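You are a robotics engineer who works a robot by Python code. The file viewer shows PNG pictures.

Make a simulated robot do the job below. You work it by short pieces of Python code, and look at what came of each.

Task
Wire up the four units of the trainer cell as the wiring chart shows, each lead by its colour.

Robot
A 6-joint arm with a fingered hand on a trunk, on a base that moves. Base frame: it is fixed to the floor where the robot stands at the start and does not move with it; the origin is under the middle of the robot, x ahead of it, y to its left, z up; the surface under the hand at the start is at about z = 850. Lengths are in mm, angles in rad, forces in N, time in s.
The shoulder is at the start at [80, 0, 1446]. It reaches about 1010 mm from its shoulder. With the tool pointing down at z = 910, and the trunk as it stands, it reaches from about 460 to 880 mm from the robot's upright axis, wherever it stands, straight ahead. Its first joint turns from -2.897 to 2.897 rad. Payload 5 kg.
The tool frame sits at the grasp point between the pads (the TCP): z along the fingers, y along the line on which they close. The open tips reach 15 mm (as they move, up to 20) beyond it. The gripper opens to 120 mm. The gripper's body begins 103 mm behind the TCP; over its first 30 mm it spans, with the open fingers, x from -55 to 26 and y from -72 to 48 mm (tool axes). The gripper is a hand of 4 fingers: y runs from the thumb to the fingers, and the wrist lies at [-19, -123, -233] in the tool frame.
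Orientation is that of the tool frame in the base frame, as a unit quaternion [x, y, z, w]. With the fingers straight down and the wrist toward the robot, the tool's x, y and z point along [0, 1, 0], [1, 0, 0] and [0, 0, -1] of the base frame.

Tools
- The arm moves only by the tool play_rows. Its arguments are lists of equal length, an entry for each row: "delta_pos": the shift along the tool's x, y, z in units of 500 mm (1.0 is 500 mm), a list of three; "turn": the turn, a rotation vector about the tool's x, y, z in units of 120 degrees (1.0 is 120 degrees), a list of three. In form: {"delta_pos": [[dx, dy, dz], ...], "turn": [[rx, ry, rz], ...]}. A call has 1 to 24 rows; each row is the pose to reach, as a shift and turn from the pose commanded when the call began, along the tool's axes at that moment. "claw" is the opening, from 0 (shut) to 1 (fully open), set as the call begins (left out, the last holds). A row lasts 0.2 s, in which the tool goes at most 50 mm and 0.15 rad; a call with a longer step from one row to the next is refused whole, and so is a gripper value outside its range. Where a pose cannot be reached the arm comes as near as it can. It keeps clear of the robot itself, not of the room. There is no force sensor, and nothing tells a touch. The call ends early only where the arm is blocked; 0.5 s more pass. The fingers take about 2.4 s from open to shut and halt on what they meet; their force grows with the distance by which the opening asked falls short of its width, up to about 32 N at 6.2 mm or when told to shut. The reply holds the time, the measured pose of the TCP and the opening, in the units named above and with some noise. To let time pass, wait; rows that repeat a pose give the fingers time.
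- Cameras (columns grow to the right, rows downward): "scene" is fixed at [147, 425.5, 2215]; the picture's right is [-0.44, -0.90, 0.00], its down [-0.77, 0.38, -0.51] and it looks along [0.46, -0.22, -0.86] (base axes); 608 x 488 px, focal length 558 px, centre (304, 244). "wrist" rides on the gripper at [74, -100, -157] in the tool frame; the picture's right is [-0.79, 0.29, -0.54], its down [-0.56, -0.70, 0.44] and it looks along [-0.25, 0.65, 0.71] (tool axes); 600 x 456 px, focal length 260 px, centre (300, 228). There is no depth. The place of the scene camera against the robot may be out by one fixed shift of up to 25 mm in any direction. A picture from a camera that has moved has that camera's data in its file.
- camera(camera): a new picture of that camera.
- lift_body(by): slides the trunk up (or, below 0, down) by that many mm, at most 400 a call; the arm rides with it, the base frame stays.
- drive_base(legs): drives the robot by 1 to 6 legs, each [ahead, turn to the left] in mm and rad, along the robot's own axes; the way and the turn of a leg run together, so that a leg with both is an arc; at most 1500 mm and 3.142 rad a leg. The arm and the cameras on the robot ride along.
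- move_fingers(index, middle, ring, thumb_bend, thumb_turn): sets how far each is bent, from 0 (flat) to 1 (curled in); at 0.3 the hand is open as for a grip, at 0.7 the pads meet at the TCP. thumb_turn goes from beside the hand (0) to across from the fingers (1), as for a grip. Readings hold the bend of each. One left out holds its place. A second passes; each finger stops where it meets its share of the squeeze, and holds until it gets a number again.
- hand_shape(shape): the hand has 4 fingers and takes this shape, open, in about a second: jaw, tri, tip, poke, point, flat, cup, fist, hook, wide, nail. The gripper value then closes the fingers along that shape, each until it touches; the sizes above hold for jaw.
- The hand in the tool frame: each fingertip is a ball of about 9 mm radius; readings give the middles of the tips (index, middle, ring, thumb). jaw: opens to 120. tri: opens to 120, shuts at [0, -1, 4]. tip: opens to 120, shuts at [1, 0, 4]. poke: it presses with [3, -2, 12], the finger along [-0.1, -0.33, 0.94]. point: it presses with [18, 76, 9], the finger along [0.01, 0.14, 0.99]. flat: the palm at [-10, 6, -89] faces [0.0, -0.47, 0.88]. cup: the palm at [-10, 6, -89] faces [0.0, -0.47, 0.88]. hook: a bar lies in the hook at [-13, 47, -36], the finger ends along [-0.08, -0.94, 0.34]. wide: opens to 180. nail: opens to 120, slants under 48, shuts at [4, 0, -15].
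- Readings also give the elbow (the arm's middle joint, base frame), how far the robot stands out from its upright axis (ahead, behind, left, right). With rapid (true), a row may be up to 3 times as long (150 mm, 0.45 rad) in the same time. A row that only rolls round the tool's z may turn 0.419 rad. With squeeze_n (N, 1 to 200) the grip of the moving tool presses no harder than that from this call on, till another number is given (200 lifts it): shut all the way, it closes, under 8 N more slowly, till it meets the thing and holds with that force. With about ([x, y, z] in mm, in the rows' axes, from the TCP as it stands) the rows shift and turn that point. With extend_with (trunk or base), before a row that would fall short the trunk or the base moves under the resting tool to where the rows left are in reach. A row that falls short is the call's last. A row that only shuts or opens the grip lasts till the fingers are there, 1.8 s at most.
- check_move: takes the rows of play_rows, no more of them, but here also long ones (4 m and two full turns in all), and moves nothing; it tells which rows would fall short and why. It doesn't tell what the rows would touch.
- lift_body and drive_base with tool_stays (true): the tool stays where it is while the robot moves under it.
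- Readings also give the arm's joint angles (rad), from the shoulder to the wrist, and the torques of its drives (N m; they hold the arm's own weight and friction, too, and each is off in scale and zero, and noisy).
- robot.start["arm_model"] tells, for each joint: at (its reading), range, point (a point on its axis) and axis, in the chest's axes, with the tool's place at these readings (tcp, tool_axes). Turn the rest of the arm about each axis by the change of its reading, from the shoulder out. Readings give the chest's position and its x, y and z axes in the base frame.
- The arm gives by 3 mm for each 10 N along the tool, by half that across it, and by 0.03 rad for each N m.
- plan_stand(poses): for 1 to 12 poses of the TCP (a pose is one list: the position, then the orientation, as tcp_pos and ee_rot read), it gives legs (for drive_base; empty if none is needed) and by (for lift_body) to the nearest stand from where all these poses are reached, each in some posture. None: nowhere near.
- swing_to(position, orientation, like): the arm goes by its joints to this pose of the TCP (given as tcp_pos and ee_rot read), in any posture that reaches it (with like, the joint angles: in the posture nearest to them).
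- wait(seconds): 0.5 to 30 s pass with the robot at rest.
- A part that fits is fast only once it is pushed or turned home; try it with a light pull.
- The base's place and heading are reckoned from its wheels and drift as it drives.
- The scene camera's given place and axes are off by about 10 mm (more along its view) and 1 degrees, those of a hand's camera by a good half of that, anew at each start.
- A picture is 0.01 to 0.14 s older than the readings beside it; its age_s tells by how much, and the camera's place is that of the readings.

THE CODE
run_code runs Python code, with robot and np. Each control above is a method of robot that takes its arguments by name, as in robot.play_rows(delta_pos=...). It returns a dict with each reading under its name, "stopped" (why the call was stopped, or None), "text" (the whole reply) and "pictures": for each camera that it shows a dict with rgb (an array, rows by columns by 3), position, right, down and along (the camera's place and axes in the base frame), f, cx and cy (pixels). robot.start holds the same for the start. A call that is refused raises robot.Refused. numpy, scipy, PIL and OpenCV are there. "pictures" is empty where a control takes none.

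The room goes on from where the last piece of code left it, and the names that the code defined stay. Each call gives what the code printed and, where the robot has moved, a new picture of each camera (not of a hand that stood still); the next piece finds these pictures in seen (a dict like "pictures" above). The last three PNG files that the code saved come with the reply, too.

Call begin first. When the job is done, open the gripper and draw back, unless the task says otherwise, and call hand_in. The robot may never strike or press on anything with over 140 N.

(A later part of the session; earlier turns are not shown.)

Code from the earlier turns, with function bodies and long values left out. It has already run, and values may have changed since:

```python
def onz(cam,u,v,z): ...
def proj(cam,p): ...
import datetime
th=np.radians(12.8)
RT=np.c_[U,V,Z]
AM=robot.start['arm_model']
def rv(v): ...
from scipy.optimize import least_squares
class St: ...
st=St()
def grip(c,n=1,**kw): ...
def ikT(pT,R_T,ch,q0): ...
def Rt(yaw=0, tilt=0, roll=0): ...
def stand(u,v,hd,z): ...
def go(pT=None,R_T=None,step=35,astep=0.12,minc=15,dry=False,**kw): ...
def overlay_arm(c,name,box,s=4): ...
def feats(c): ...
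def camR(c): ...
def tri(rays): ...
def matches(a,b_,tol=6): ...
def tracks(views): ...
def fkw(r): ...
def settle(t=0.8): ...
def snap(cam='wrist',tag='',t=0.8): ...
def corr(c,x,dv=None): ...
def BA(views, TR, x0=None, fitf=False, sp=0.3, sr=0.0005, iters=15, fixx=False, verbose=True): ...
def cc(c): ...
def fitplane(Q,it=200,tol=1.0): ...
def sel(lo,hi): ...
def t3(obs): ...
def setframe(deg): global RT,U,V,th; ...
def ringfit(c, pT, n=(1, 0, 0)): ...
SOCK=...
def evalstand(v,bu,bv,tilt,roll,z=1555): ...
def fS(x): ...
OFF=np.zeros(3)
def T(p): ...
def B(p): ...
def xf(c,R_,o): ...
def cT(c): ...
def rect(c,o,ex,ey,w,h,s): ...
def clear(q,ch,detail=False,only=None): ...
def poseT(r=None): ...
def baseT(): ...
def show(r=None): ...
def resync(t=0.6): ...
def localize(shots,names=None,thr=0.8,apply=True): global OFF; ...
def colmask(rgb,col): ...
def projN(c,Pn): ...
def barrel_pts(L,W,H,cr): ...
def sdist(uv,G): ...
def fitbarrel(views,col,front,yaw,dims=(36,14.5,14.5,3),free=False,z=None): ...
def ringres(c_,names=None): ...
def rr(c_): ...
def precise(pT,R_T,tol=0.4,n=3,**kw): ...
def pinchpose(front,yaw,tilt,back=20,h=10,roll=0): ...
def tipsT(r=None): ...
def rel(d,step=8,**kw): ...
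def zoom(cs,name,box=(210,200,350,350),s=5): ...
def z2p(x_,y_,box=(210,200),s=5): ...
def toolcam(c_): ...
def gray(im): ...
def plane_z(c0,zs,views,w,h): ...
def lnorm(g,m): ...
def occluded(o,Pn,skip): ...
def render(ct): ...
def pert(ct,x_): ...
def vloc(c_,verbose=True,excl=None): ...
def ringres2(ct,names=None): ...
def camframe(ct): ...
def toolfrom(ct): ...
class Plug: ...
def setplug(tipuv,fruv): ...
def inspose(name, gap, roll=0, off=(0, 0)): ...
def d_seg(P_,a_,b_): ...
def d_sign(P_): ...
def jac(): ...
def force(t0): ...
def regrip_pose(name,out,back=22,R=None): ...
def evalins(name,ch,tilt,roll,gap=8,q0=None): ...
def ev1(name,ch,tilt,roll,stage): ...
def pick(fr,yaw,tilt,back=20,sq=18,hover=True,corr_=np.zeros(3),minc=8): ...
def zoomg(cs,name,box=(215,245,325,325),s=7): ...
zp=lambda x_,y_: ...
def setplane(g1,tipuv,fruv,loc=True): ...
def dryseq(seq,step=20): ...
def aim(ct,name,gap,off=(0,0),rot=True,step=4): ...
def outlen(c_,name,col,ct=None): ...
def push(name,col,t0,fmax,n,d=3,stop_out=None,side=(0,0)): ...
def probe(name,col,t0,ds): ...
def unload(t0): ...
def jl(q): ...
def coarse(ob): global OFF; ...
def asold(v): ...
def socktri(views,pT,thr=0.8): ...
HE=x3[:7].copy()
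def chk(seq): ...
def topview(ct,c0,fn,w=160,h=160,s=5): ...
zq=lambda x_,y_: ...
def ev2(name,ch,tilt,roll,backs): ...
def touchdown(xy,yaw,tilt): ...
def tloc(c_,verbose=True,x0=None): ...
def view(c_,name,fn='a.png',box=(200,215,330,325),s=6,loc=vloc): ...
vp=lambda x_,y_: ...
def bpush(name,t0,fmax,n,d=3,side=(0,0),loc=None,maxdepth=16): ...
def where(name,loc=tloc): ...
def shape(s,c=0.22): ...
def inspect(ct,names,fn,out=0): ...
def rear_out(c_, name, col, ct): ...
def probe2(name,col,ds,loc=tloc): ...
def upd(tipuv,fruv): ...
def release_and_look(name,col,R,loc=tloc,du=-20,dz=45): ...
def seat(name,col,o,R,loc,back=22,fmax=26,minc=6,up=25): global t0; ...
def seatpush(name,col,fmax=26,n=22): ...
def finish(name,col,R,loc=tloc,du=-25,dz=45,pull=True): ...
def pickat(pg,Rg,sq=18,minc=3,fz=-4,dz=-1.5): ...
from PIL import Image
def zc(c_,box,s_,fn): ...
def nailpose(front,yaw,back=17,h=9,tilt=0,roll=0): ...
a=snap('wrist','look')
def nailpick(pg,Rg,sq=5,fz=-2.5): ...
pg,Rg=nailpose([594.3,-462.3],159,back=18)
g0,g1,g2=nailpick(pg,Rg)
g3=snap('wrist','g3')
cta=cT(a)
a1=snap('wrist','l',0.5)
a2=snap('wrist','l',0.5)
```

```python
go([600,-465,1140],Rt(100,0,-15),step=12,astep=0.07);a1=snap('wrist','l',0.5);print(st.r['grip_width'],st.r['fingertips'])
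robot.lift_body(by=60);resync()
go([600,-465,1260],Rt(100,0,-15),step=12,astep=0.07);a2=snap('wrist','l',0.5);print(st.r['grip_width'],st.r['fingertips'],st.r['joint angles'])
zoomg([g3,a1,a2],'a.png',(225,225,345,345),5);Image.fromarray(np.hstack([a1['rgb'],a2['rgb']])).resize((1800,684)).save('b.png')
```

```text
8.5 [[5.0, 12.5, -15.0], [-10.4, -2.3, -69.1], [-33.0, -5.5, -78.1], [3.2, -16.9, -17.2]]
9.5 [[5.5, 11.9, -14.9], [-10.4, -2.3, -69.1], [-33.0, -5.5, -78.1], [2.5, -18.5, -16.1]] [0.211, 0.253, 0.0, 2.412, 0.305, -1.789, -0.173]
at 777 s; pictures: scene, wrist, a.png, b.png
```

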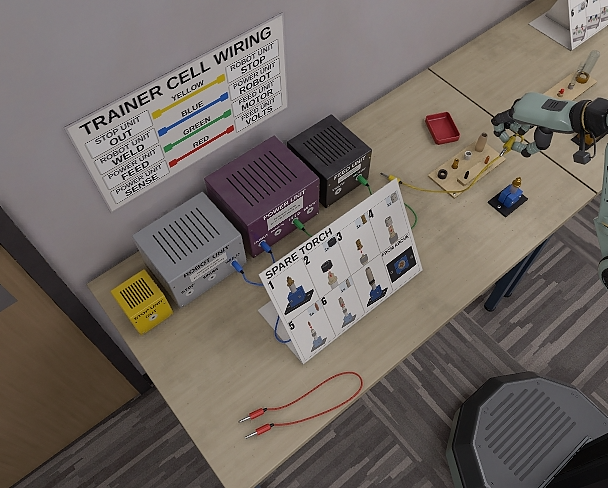

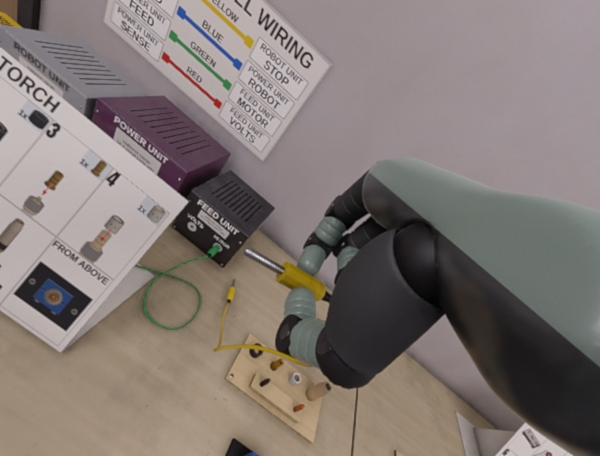

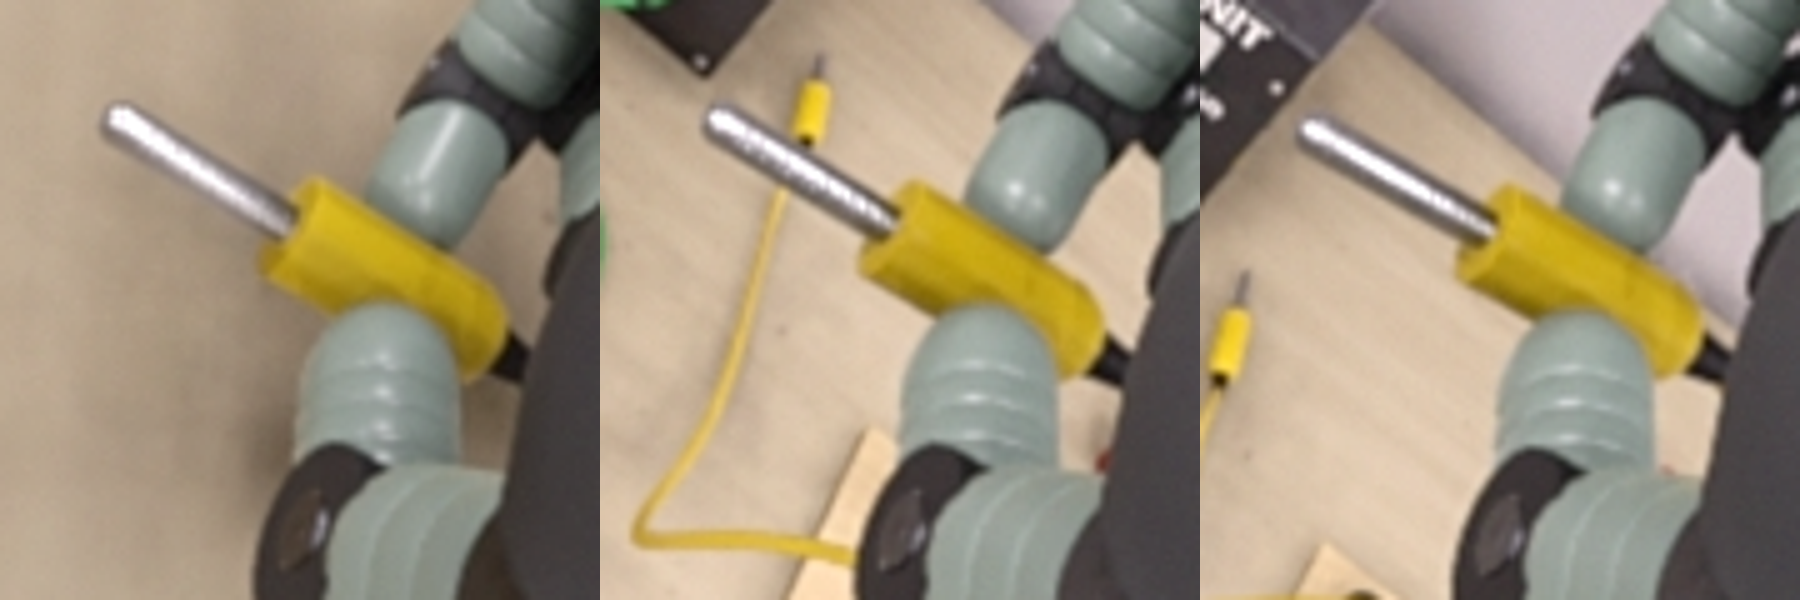

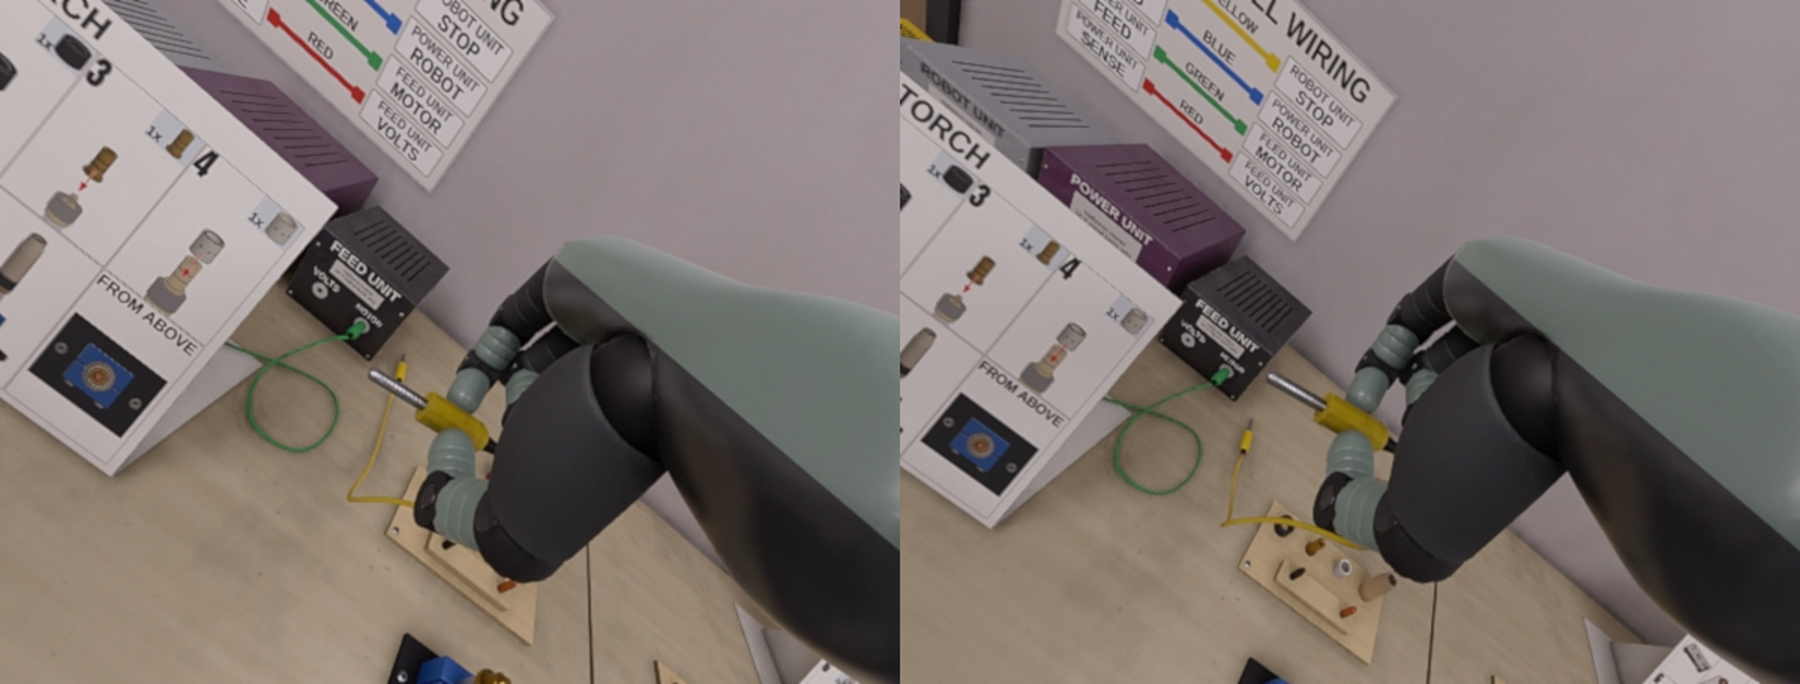

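```python
q=np.array(st.r['joint angles'])
for hd in(0,30,60,90):
    ch=stand(25,-450,hd,1555);q,e=ikT(np.array([600,-465,1260.]),Rt(100,0,-15),ch,q);print(hd,q,round(e,1),clear(q,ch))
for p_,R_ in [([560,-465,1370],Rt(100,0,-20)),([540,-400,1370],Rt(95,0,-20)),([540,-300,1370],Rt(90,0,-20)),([540,-200,1300],Rt(90,0,-15)),([540,-100,1200],Rt(90,0,-10)),([540,-100,1000],Rt(90,0,0))]:
    q,e=ikT(np.array(p_,float),R_,ch,q);print(p_,q,round(e,1),clear(q,ch))
print(AM if len(str(AM))<1500 else str(AM)[:1500])
```

```text
0 [ 0.2   0.25  0.    2.41  0.3  -1.78 -0.17] 0.0 (258, 'fing', 'sign')
30 [ 0.83  0.28  0.    2.35  0.38 -1.77 -0.23] 0.0 (258, 'fing', 'sign')
60 [ 1.4   0.34  0.    2.24  0.42 -1.74 -0.27] 0.0 (258, 'fing', 'sign')
90 [ 1.92  0.42  0.    2.11  0.41 -1.68 -0.29] 0.0 (258, 'fing', 'sign')
[560, -465, 1370] [ 1.97  0.56  0.    2.31  0.51 -1.91 -0.16] 0.0 (358, 'fing', 'sign')
[540, -400, 1370] [ 1.77  0.51  0.    2.46  0.26 -1.98 -0.05] 0.0 (347, 'fing', 'sign')
[540, -300, 1370] [ 1.41  0.51  0.    2.47 -0.14 -1.99  0.03] 0.0 (334, 'fing', 'sign')
[540, -200, 1300] [ 1.15  0.41  0.    2.32 -0.34 -1.85  0.17] 0.0 (277, 'fing', 'sign')
[540, -100, 1200] [ 0.95  0.35  0.    2.05 -0.44 -1.67  0.41] 0.0 (212, 'fing', 'sign')
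[540, -100, 1000] [ 1.    0.23  0.    1.65 -0.34 -1.33  0.56] 0.0 (104, 'fing', 'sign')
{'at': [0.65223, 0.82083, 0.0, 1.70623, 0.40527, -1.95721, -0.38746], 'range': [[-2.86234, 2.86234], [-1.15192, 2.16421], [0.0, 0.0], [0.03491, 2.56563], [-2.86234, 2.86234], [-2.00713, 2.00713], [-3.00197, 3.00197]], 'point': [[79.8, 0.2, 105.1], [79.8, 0.2, 0.1], [150.9, -54.1, -83.2], [337.6, -196.7, -249.0], [412.5, -254.0, -182.5], [518.4, -334.8, 6.4], [560.5, -334.8, -49.5]], 'axis': [[0.0001, -0.0001, -1.0], [-0.607, -0.7947, 0.0], [0.0, 0.0, 0.0], [-0.607, -0.7947, 0.0], [0.458, -0.3498, 0.8172], [-0.3018, -0.9259, -0.2272], [0.6018, -0.0002, -0.7986]], 'slides': [False, False, False, False, False, False, False], 'tcp': [641.3, -315.4, -226.6], 'tool_axes': [[0.0, 1.0, -0.0002], [1.0, 0.0, 0.0], [0.0, -0.0002, -1.0]]}
at 777 s; pictures: none, as the robot has not moved
```

```python
hd0=baseT()[1];r=robot.drive_base(legs=[[0,float(np.radians(90-hd0))]],tool_stays=True);print(r['stopped']);resync();print(poseT()[0],baseT(),st.r['joint angles'],st.r['grip_width'])
go([570,-470,1365],Rt(100,0,-22),step=12,astep=0.07);a1=snap('wrist','l',0.5);print(st.r['grip_width'],st.r['fingertips'],st.r['joint angles'])
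zoomg([g3,a2,a1],'a.png',(225,225,345,345),5)
```

```text
None
[ 601.67 -436.23 1259.48] (array([  26.17, -446.96]), np.float64(92.72373404026014)) [1.923, 0.422, 0.0, 2.105, 0.408, -1.686, -0.298] 8.1
8.0 [[4.6, 11.6, -14.0], [-10.4, -2.3, -69.1], [-33.0, -5.5, -78.1], [2.7, -16.6, -16.2]] [2.047, 0.538, 0.0, 2.276, 0.531, -1.833, -0.187]
at 794 s; pictures: scene, wrist, a.png
```

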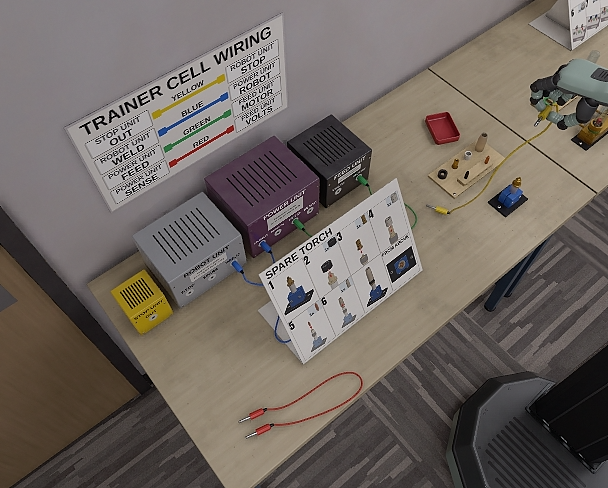

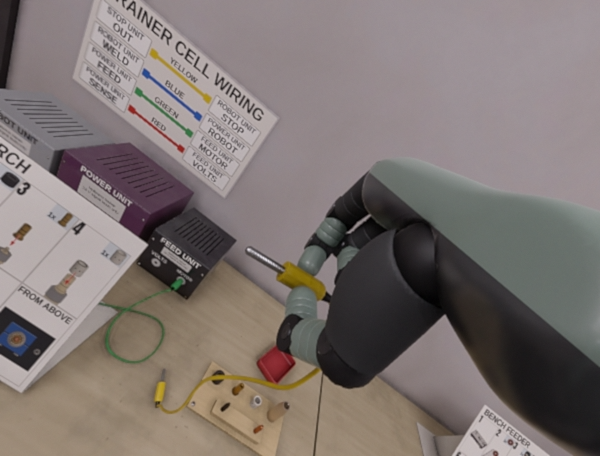

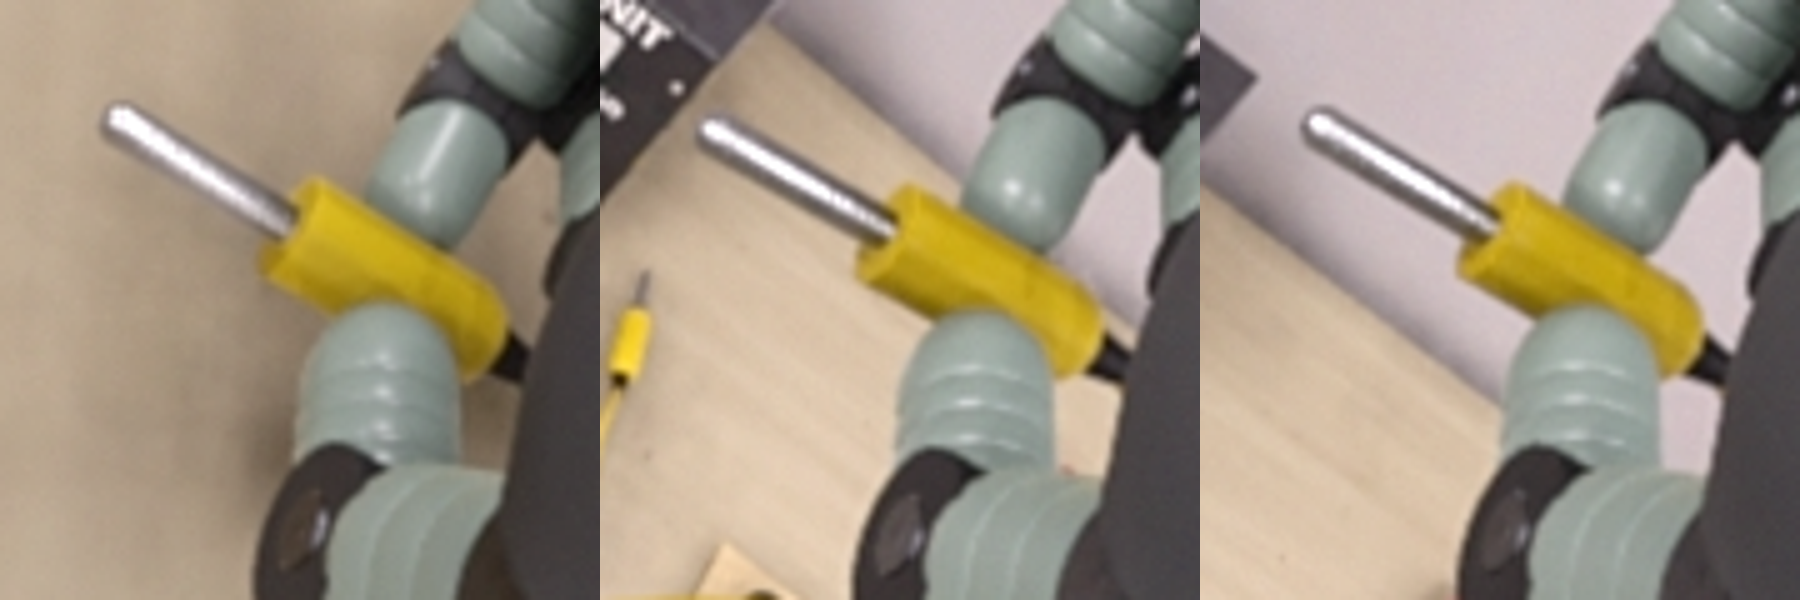

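```python
ct=cT(a1)
print('sign corner',onz(ct,24,392,852),'VOLTS',proj(ct,SOCK['VOLTS']),'plug',onz(ct,160,395,856))
zc(a1,(0,200,240,420),4,'a.png')
```

```text
sign corner [ 607.86 -288.03  852.  ] VOLTS [164.56 267.19] plug [ 709.47 -468.14  856.  ]
at 794 s; pictures: a.png
```

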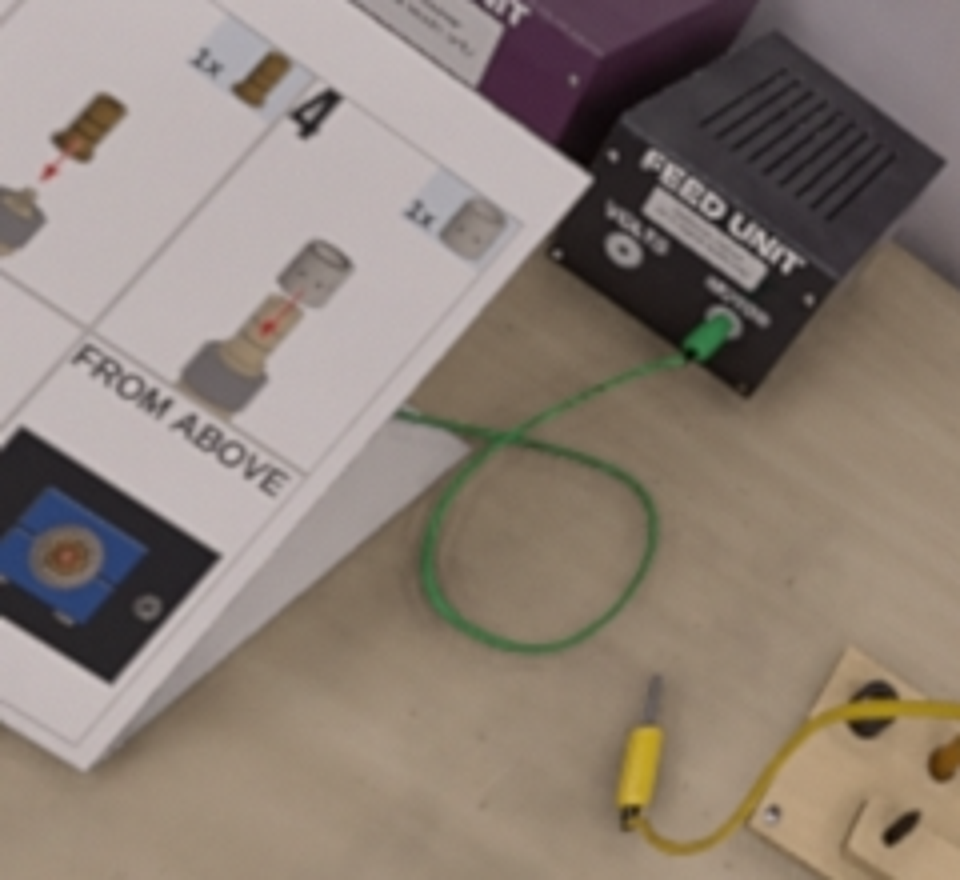

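```python
def coarse2(ob):
    global OFF
    P_=[np.array(SOCK[k] if isinstance(k,str) else k,float) for k,_,_ in ob];piv=np.mean(P_,0);pb=B(piv)
    def f(x): return np.r_[np.concatenate([proj(corr(c_,HE),rv([0,0,th+x[3]])@(X_-piv)+pb+x[:3])-uv for X_,(k,c_,uv) in zip(P_,ob)])/0.7,x[:2]/50,x[2]/1,x[3]/0.05]
    s=least_squares(f,np.zeros(4));print('coarse',s.x[:3],np.degrees(s.x[3]),s.fun[:-4]*.7)
    setframe(np.degrees(th+s.x[3]));OFF=pb+s.x[:3]-RT@piv
coarse2([('VOLTS',a1,(155.5,262.3)),('MOTOR',a1,(180.3,280.8)),([610.3,-302.5,851],a1,(21.3,392.8))]);print(poseT()[0],baseT())
seq=[([545,-450,1365],Rt(97,0,-24)),([545,-330,1365],Rt(90,0,-24)),([550,-200,1365],Rt(90,0,-24)),([560,-100,1365],Rt(90,0,-24))]
dryseq(seq)
```

```text
coarse [-8.98 20.69 -0.08] 1.4945298310703399 [-0.01  0.11  0.19 -0.21 -0.07  0.02]
[ 569.61 -487.01 1363.85] (array([  26.76, -448.28]), np.float64(91.2292042091898))
[ 545 -450 1365] (359, 'fing', 'sign') 0.0 0.05 [ 1.98  0.47  0.    2.42  0.45 -1.85 -0.13]
[ 545 -330 1365] (330, 'fing', 'sign') 0.0 0.09 [ 1.54  0.44  0.    2.5  -0.05 -1.88  0.01]
[ 550 -200 1365] (326, 'fing', 'sign') 0.0 0.06 [ 1.16  0.48  0.    2.39 -0.39 -1.83  0.12]
[ 560 -100 1365] (321, 'fing', 'sign') 0.0 0.04 [ 0.95  0.55  0.    2.2  -0.57 -1.76  0.23]
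at 794 s; pictures: none, as the robot has not moved
```

```python
for p_,R_ in seq[:2]: go(p_,R_,step=14,astep=0.07)
s1=snap('scene','d',0.5)
go(*seq[2],step=14,astep=0.07);s2=snap('scene','d',0.5)
go(*seq[3],step=14,astep=0.07);a2=snap('wrist','l',0.5);print(st.r['grip_width'],st.r['fingertips'])
Image.fromarray(np.hstack([s1['rgb'][80:330,330:600],s2['rgb'][80:330,330:600]])).resize((1620,750)).save('b.png');zoomg([g3,a1,a2],'a.png',(225,225,345,345),5)
```

```text
7.9 [[4.6, 11.6, -14.0], [-10.4, -2.3, -69.1], [-33.0, -5.5, -78.1], [2.7, -16.6, -16.2]]
at 805 s; pictures: scene, wrist, b.png, a.png
```

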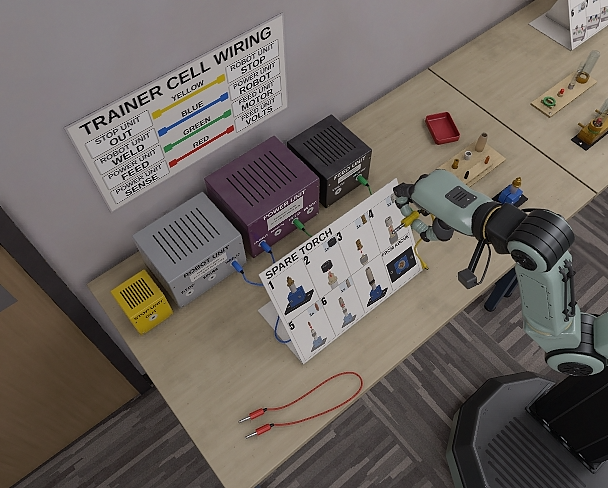

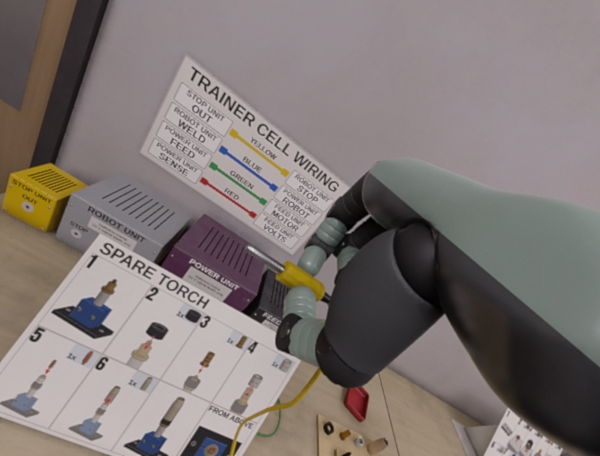

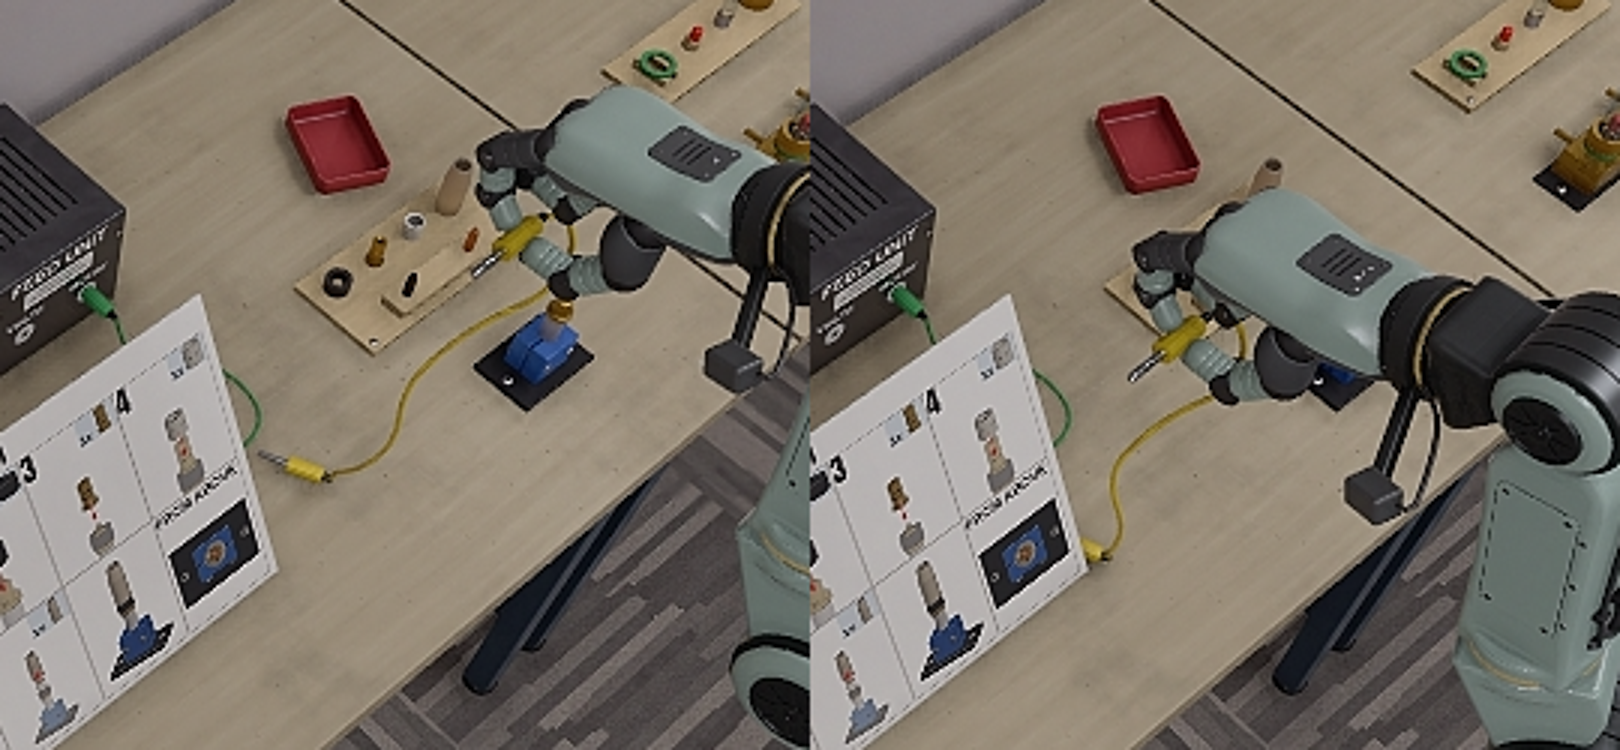

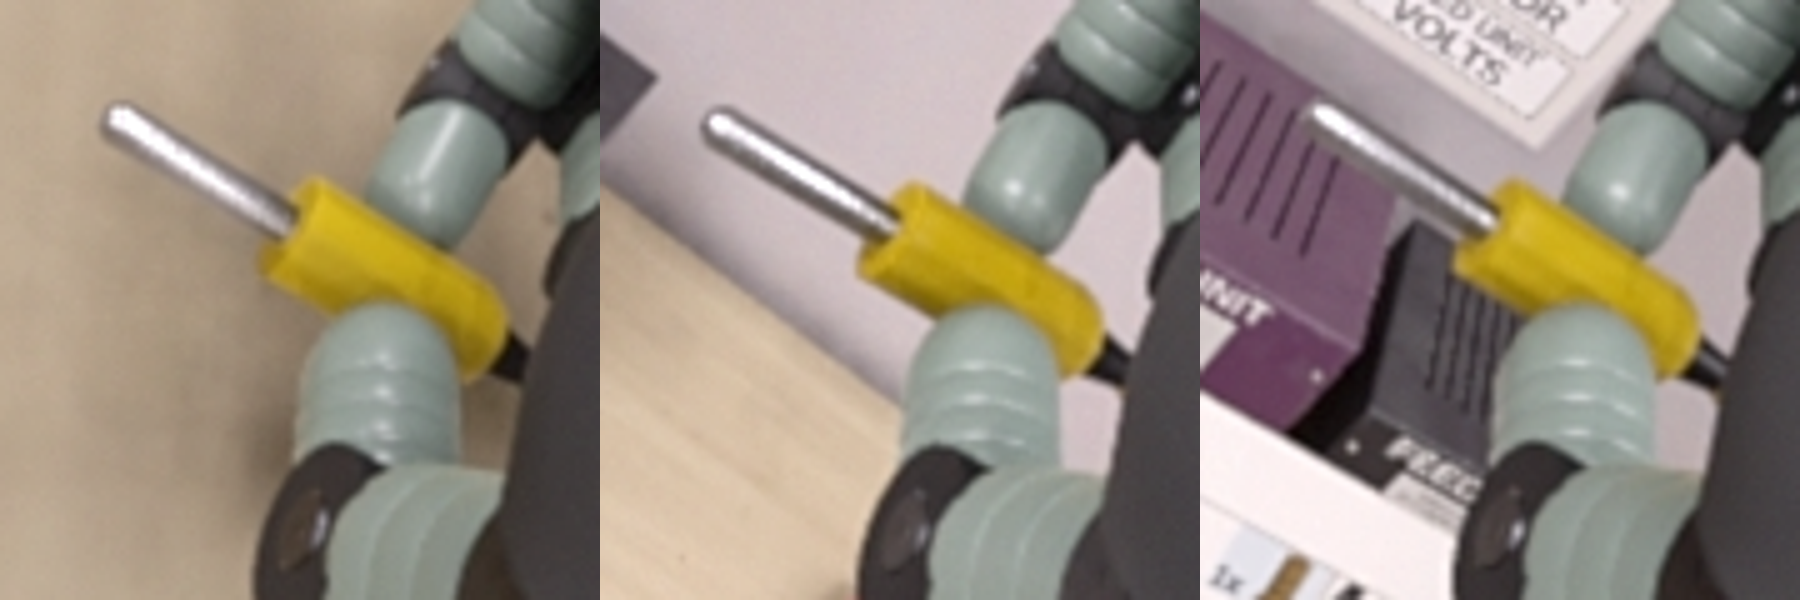

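```python
s1=snap('scene','d',0)
go([520,-110,1385],Rt(90,0,-26),step=10,astep=0.07);s2=snap('scene','d',0.5)
go([525,-50,1385],Rt(90,0,-26),step=10,astep=0.07);s3=snap('scene','d',0.5)
Image.fromarray(np.hstack([k['rgb'][200:330,350:480] for k in(s1,s2,s3)])).resize((1950,650),Image.BICUBIC).save('b.png');print(st.r['grip_width'])
```

```text
9.0
at 810 s; pictures: scene, wrist, b.png
```

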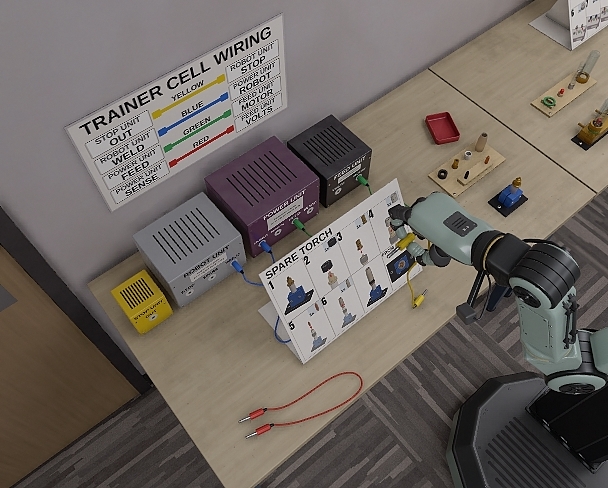

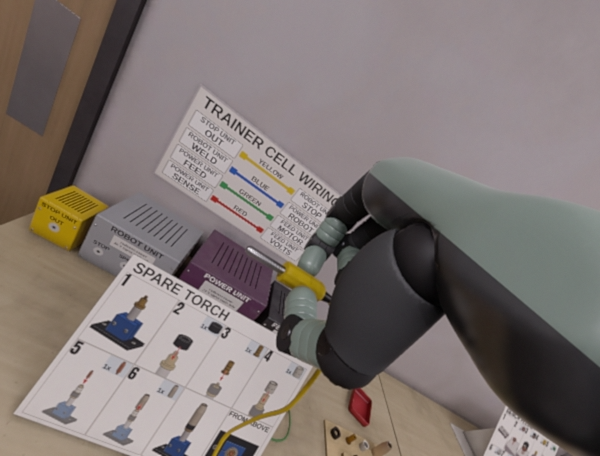

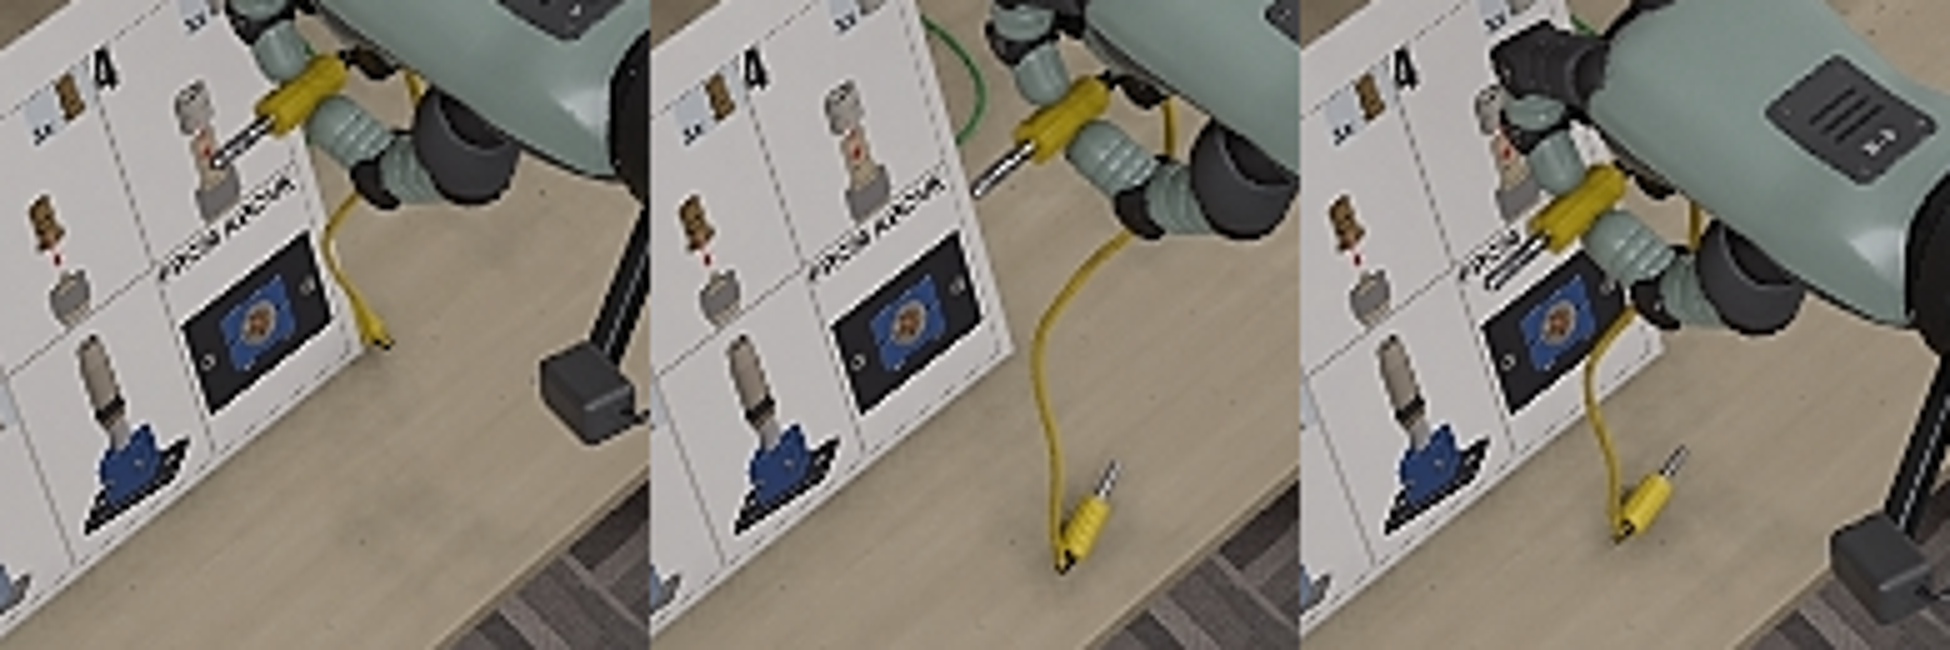

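```python
go([590,-40,1385],Rt(90,0,-24),step=10,astep=0.07)
r=robot.drive_base(legs=[[250,0]],tool_stays=True);print(r['stopped']);resync();print(poseT()[0],baseT(),st.r['joint angles'],st.r['grip_width'])
a1=snap('wrist','l',0)
for rl in(-35,-42): dryseq([([600,30,1450],Rt(90,0,rl+6)),([600,50,1520],Rt(90,0,rl)),([600,250,1520],Rt(90,0,rl)),([760,300,1520],Rt(90,0,rl))])
```

```text
None
[ 590.55  -39.66 1385.95] (array([  23.5, -195.5]), np.float64(91.11461265016365)) [1.438, 0.552, 0.0, 2.34, -0.138, -1.831, 0.04] 8.5
[ 600   30 1450] (335, 'fing', 'sign') 0.0 0.04 [ 1.25  0.69  0.    2.29 -0.32 -1.84  0.06]
[ 600   50 1520] (390, 'upper', 'table') 0.0 0.03 [ 1.19  0.81  0.    2.29 -0.4  -1.85  0.02]
[ 600  250 1520] (414, 'upper', 'table') 0.0 0.04 [ 0.81  0.9   0.    1.91 -0.74 -1.65  0.23]
[ 760  300 1520] (383, 'fing', 'wall') 0.0 0.09 [ 0.93  1.13  0.    1.27 -0.66 -1.29  0.45]
[ 600   30 1450] (336, 'fing', 'sign') 0.0 0.04 [ 1.24  0.6   0.    2.34 -0.34 -1.68  0.07]
[ 600   50 1520] (376, 'upper', 'table') 0.0 0.03 [ 1.18  0.72  0.    2.34 -0.41 -1.69  0.03]
[ 600  250 1520] (396, 'upper', 'table') 0.0 0.04 [ 0.79  0.83  0.    1.96 -0.79 -1.51  0.26]
[ 760  300 1520] (387, 'fing', 'wall') 0.0 0.08 [ 0.92  1.06  0.    1.34 -0.73 -1.18  0.48]
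at 819 s; pictures: scene, wrist
```

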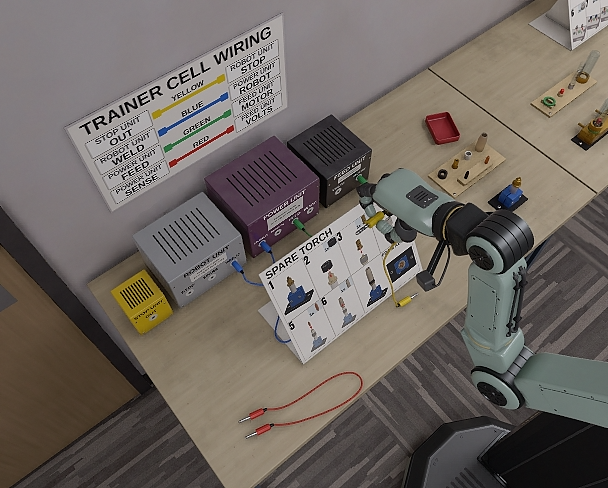

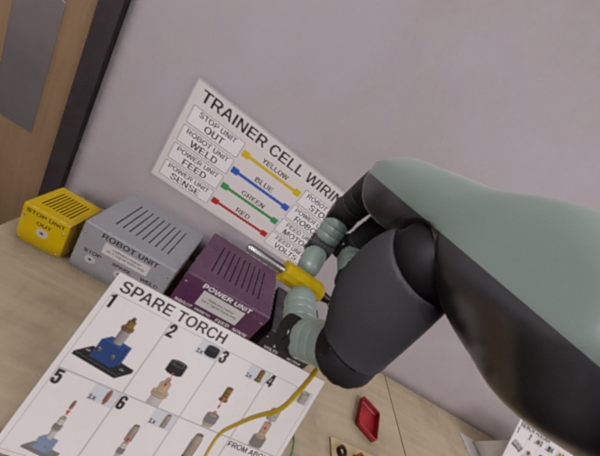

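```python
go([590,-10,1450],Rt(90,0,-29),step=10,astep=0.05);s1=snap('scene','d',0.5)
go([590,20,1525],Rt(90,0,-34),step=8,astep=0.05);s2=snap('scene','d',1.0);a2=snap('wrist','l',0);print(st.r['grip_width'],st.r['fingertips'])
Image.fromarray(np.hstack([k['rgb'][170:370,280:450] for k in(s1,s2)])).resize((1360,800),Image.BICUBIC).save('b.png');zoomg([g3,a1,a2],'a.png',(225,225,345,345),5)
```

```text
8.9 [[5.2, 11.5, -15.2], [-10.4, -2.3, -69.1], [-33.0, -5.5, -78.1], [2.6, -17.1, -17.4]]
at 825 s; pictures: scene, wrist, b.png, a.png
```

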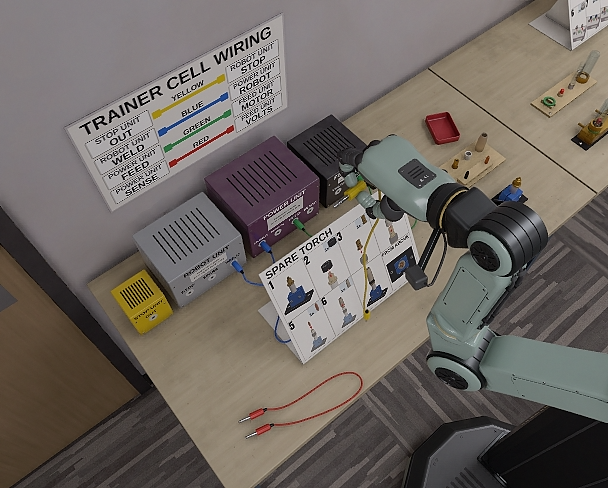

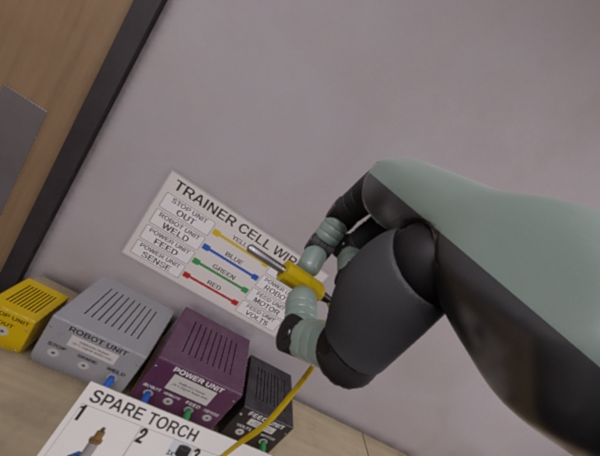

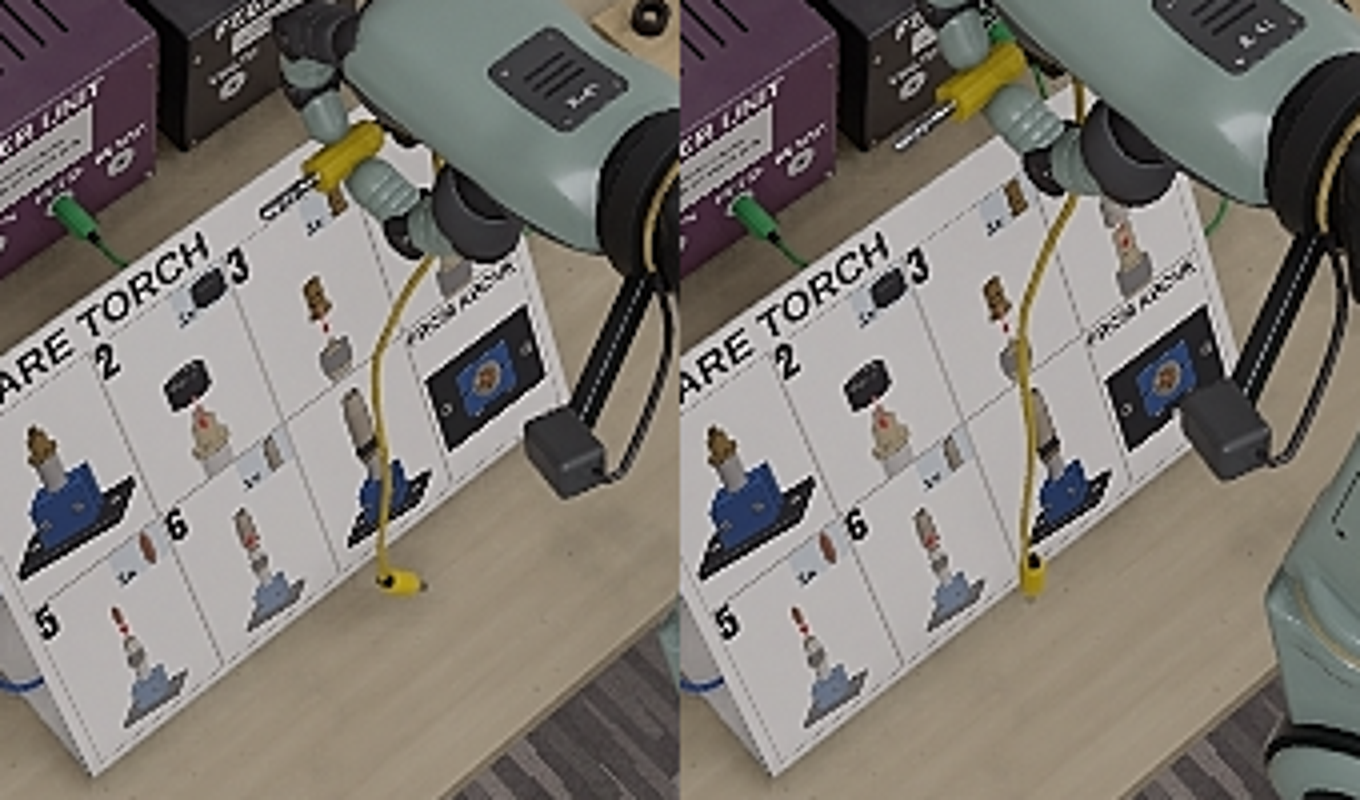

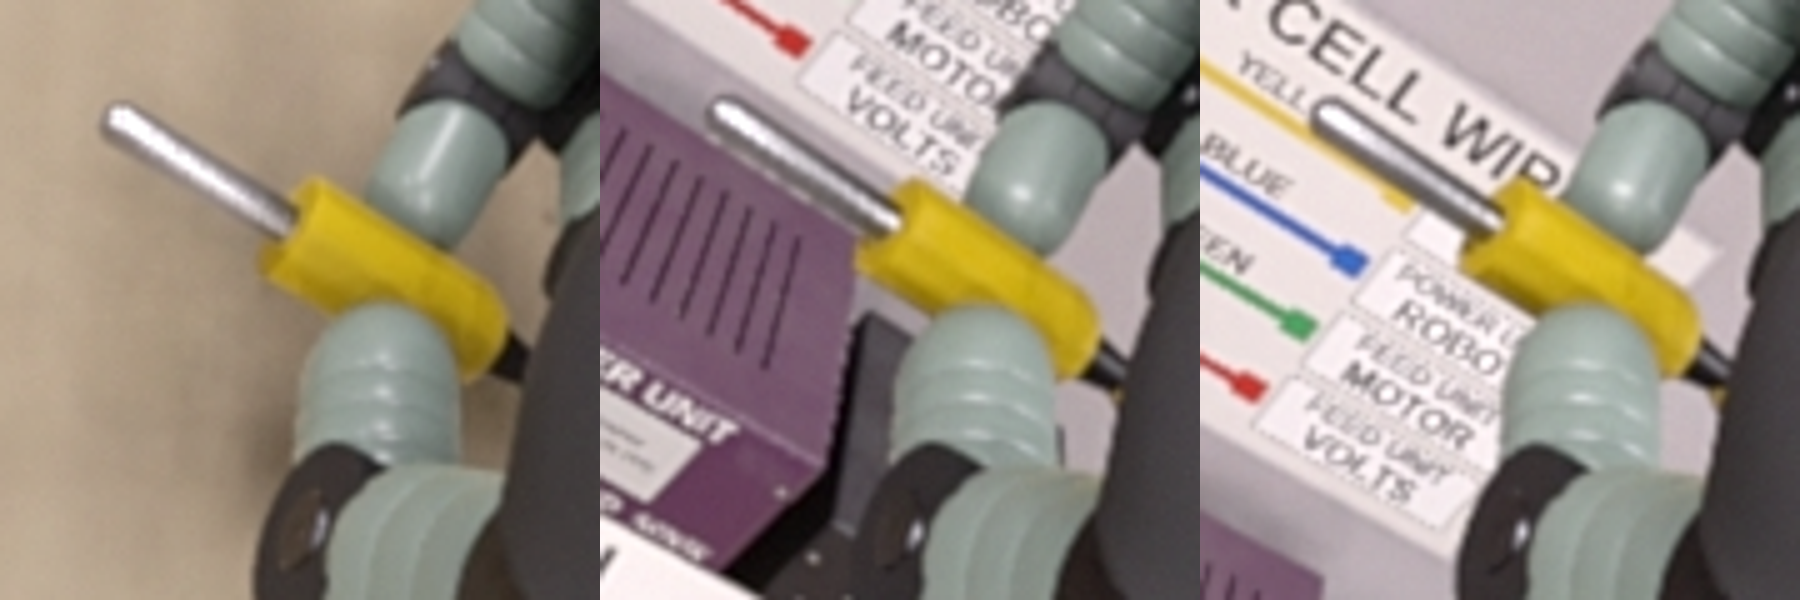

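```python
r=robot.drive_base(legs=[[325,0]]);print(r['stopped']);resync(0.5);print(poseT()[0],baseT(),st.r['grip_width'])
go([720,340,1525],Rt(75,8,-28),step=14,astep=0.06);print(st.r['joint angles'])
a1=snap('wrist','l',0.5);zoomg([g3,a2,a1],'a.png',(225,225,345,345),5)
q=np.array(st.r['joint angles'])
for hd in(90,60,30,0):
    ch=stand(*baseT()[0],hd,1555);q,e=ikT(poseT()[0],poseT()[1],ch,q);print(hd,q,round(e,1),clear(q,ch))
```

```text
None
[ 584.52  345.59 1524.05] (array([ 12.12, 130.76]), np.float64(91.05731687065055)) 8.9
[1.318, 0.977, 0.0, 1.847, -0.374, -1.703, 0.262]
90 [ 1.3   0.98  0.    1.84 -0.37 -1.7   0.26] 0.0 (417, 'fing', 'wall')
60 [ 0.73  0.95  0.    1.96 -0.42 -1.78  0.24] 0.0 (417, 'fing', 'wall')
30 [ 0.13  0.93  0.    2.02 -0.5  -1.83  0.23] 0.0 (401, 'upper', 'sign')
0 [-0.48  0.94  0.    2.   -0.58 -1.83  0.26] 0.0 (399, 'upper', 'sign')
at 836 s; pictures: scene, wrist, a.png
```

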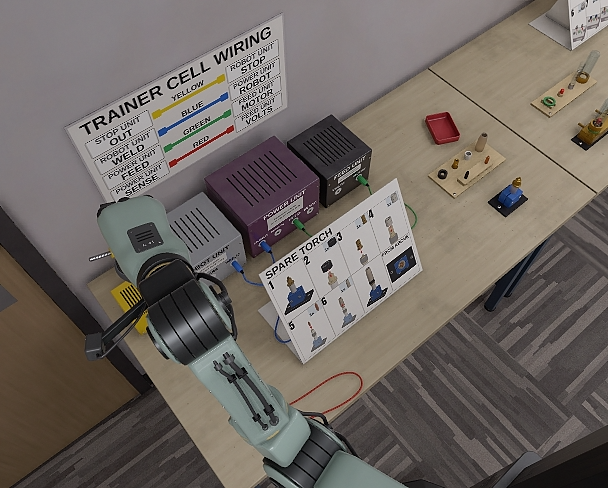

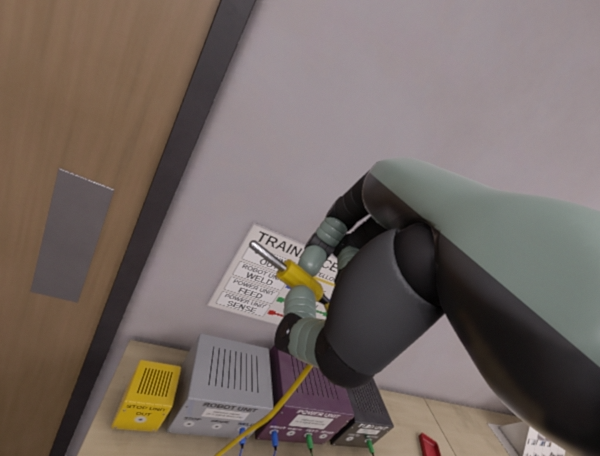

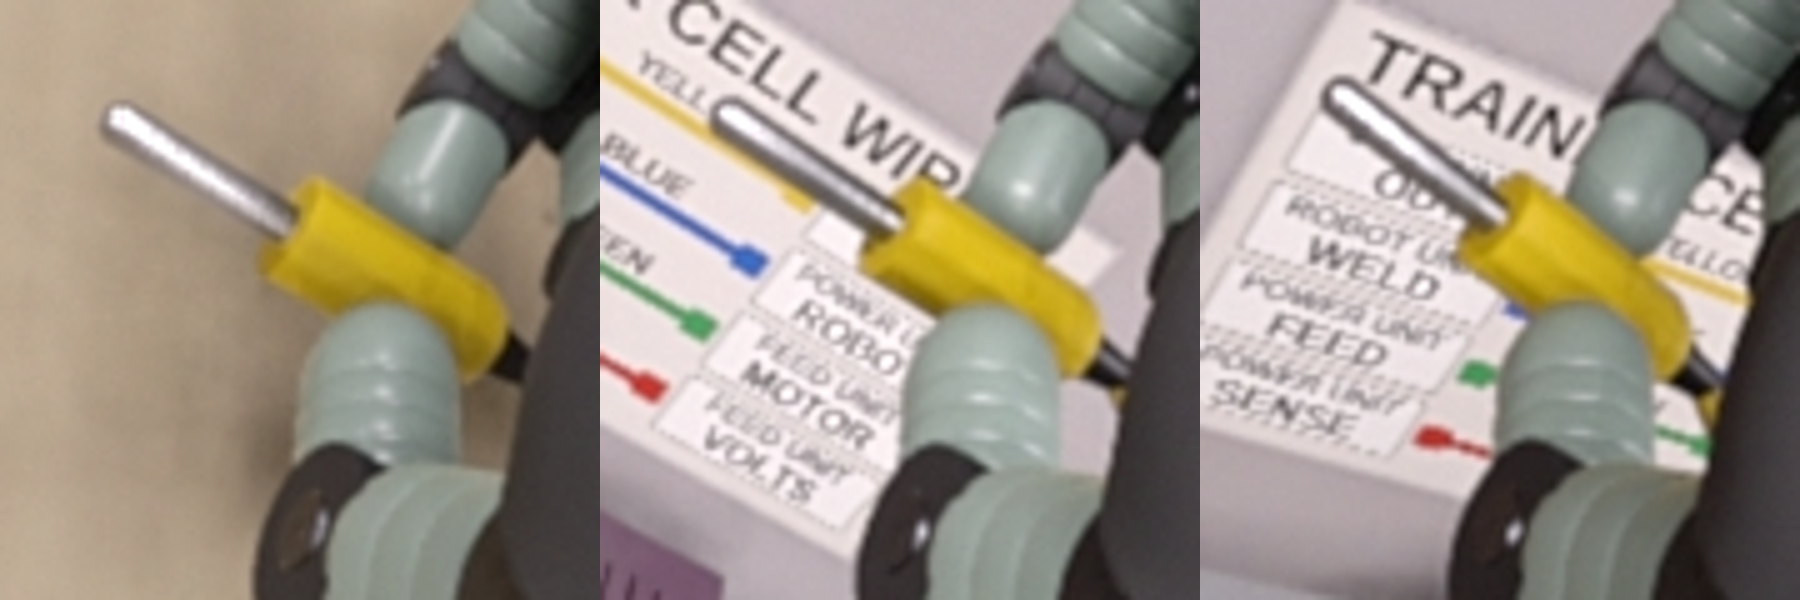

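```python
seq=[([830,360,1520],Rt(45,25,-15)),([905,360,1505],Rt(25,38,0)),([880,350,1470],Rt(20,36,0)),([820,340,1420],Rt(15,32,0)),([760,320,1330],Rt(10,28,0)),([730,270,1200],Rt(5,22,0)),([750,235,1060],Rt(0,15,0)),([790,230,960],Rt(0,8,0))]
dryseq(seq)
```

```text
[ 830  360 1520] (310, 'fing', 'wall') 0.0 0.12 [ 1.29  1.21  0.    1.24 -0.55 -1.57  0.92]
[ 905  360 1505] (247, 'fing', 'wall') 0.0 0.16 [ 1.32  1.44  0.    0.65 -0.55 -1.38  1.54]
[ 880  350 1470] (256, 'fing', 'wall') 0.0 0.06 [ 1.3   1.33  0.    0.82 -0.61 -1.5   1.56]
[ 820  340 1420] (289, 'fing', 'wall') 0.0 0.09 [ 1.27  1.14  0.    1.11 -0.68 -1.7   1.53]
[ 760  320 1330] (278, 'fing', 'sign') 0.0 0.04 [ 1.25  0.93  0.    1.33 -0.74 -1.81  1.55]
[ 730  270 1200] (152, 'fing', 'sign') 0.0 0.02 [ 1.31  0.75  0.    1.3  -0.72 -1.76  1.64]
[ 750  235 1060] (56, 'fing', 'sign') 0.0 0.12 [ 1.37  0.86  0.    0.71 -0.69 -1.5   1.91]
[790 230 960] (39, 'fing', 'sign') 59.3 0.28 [ 1.41  1.    0.    0.21 -0.69 -1.17  2.04]
at 836 s; pictures: none, as the robot has not moved
```

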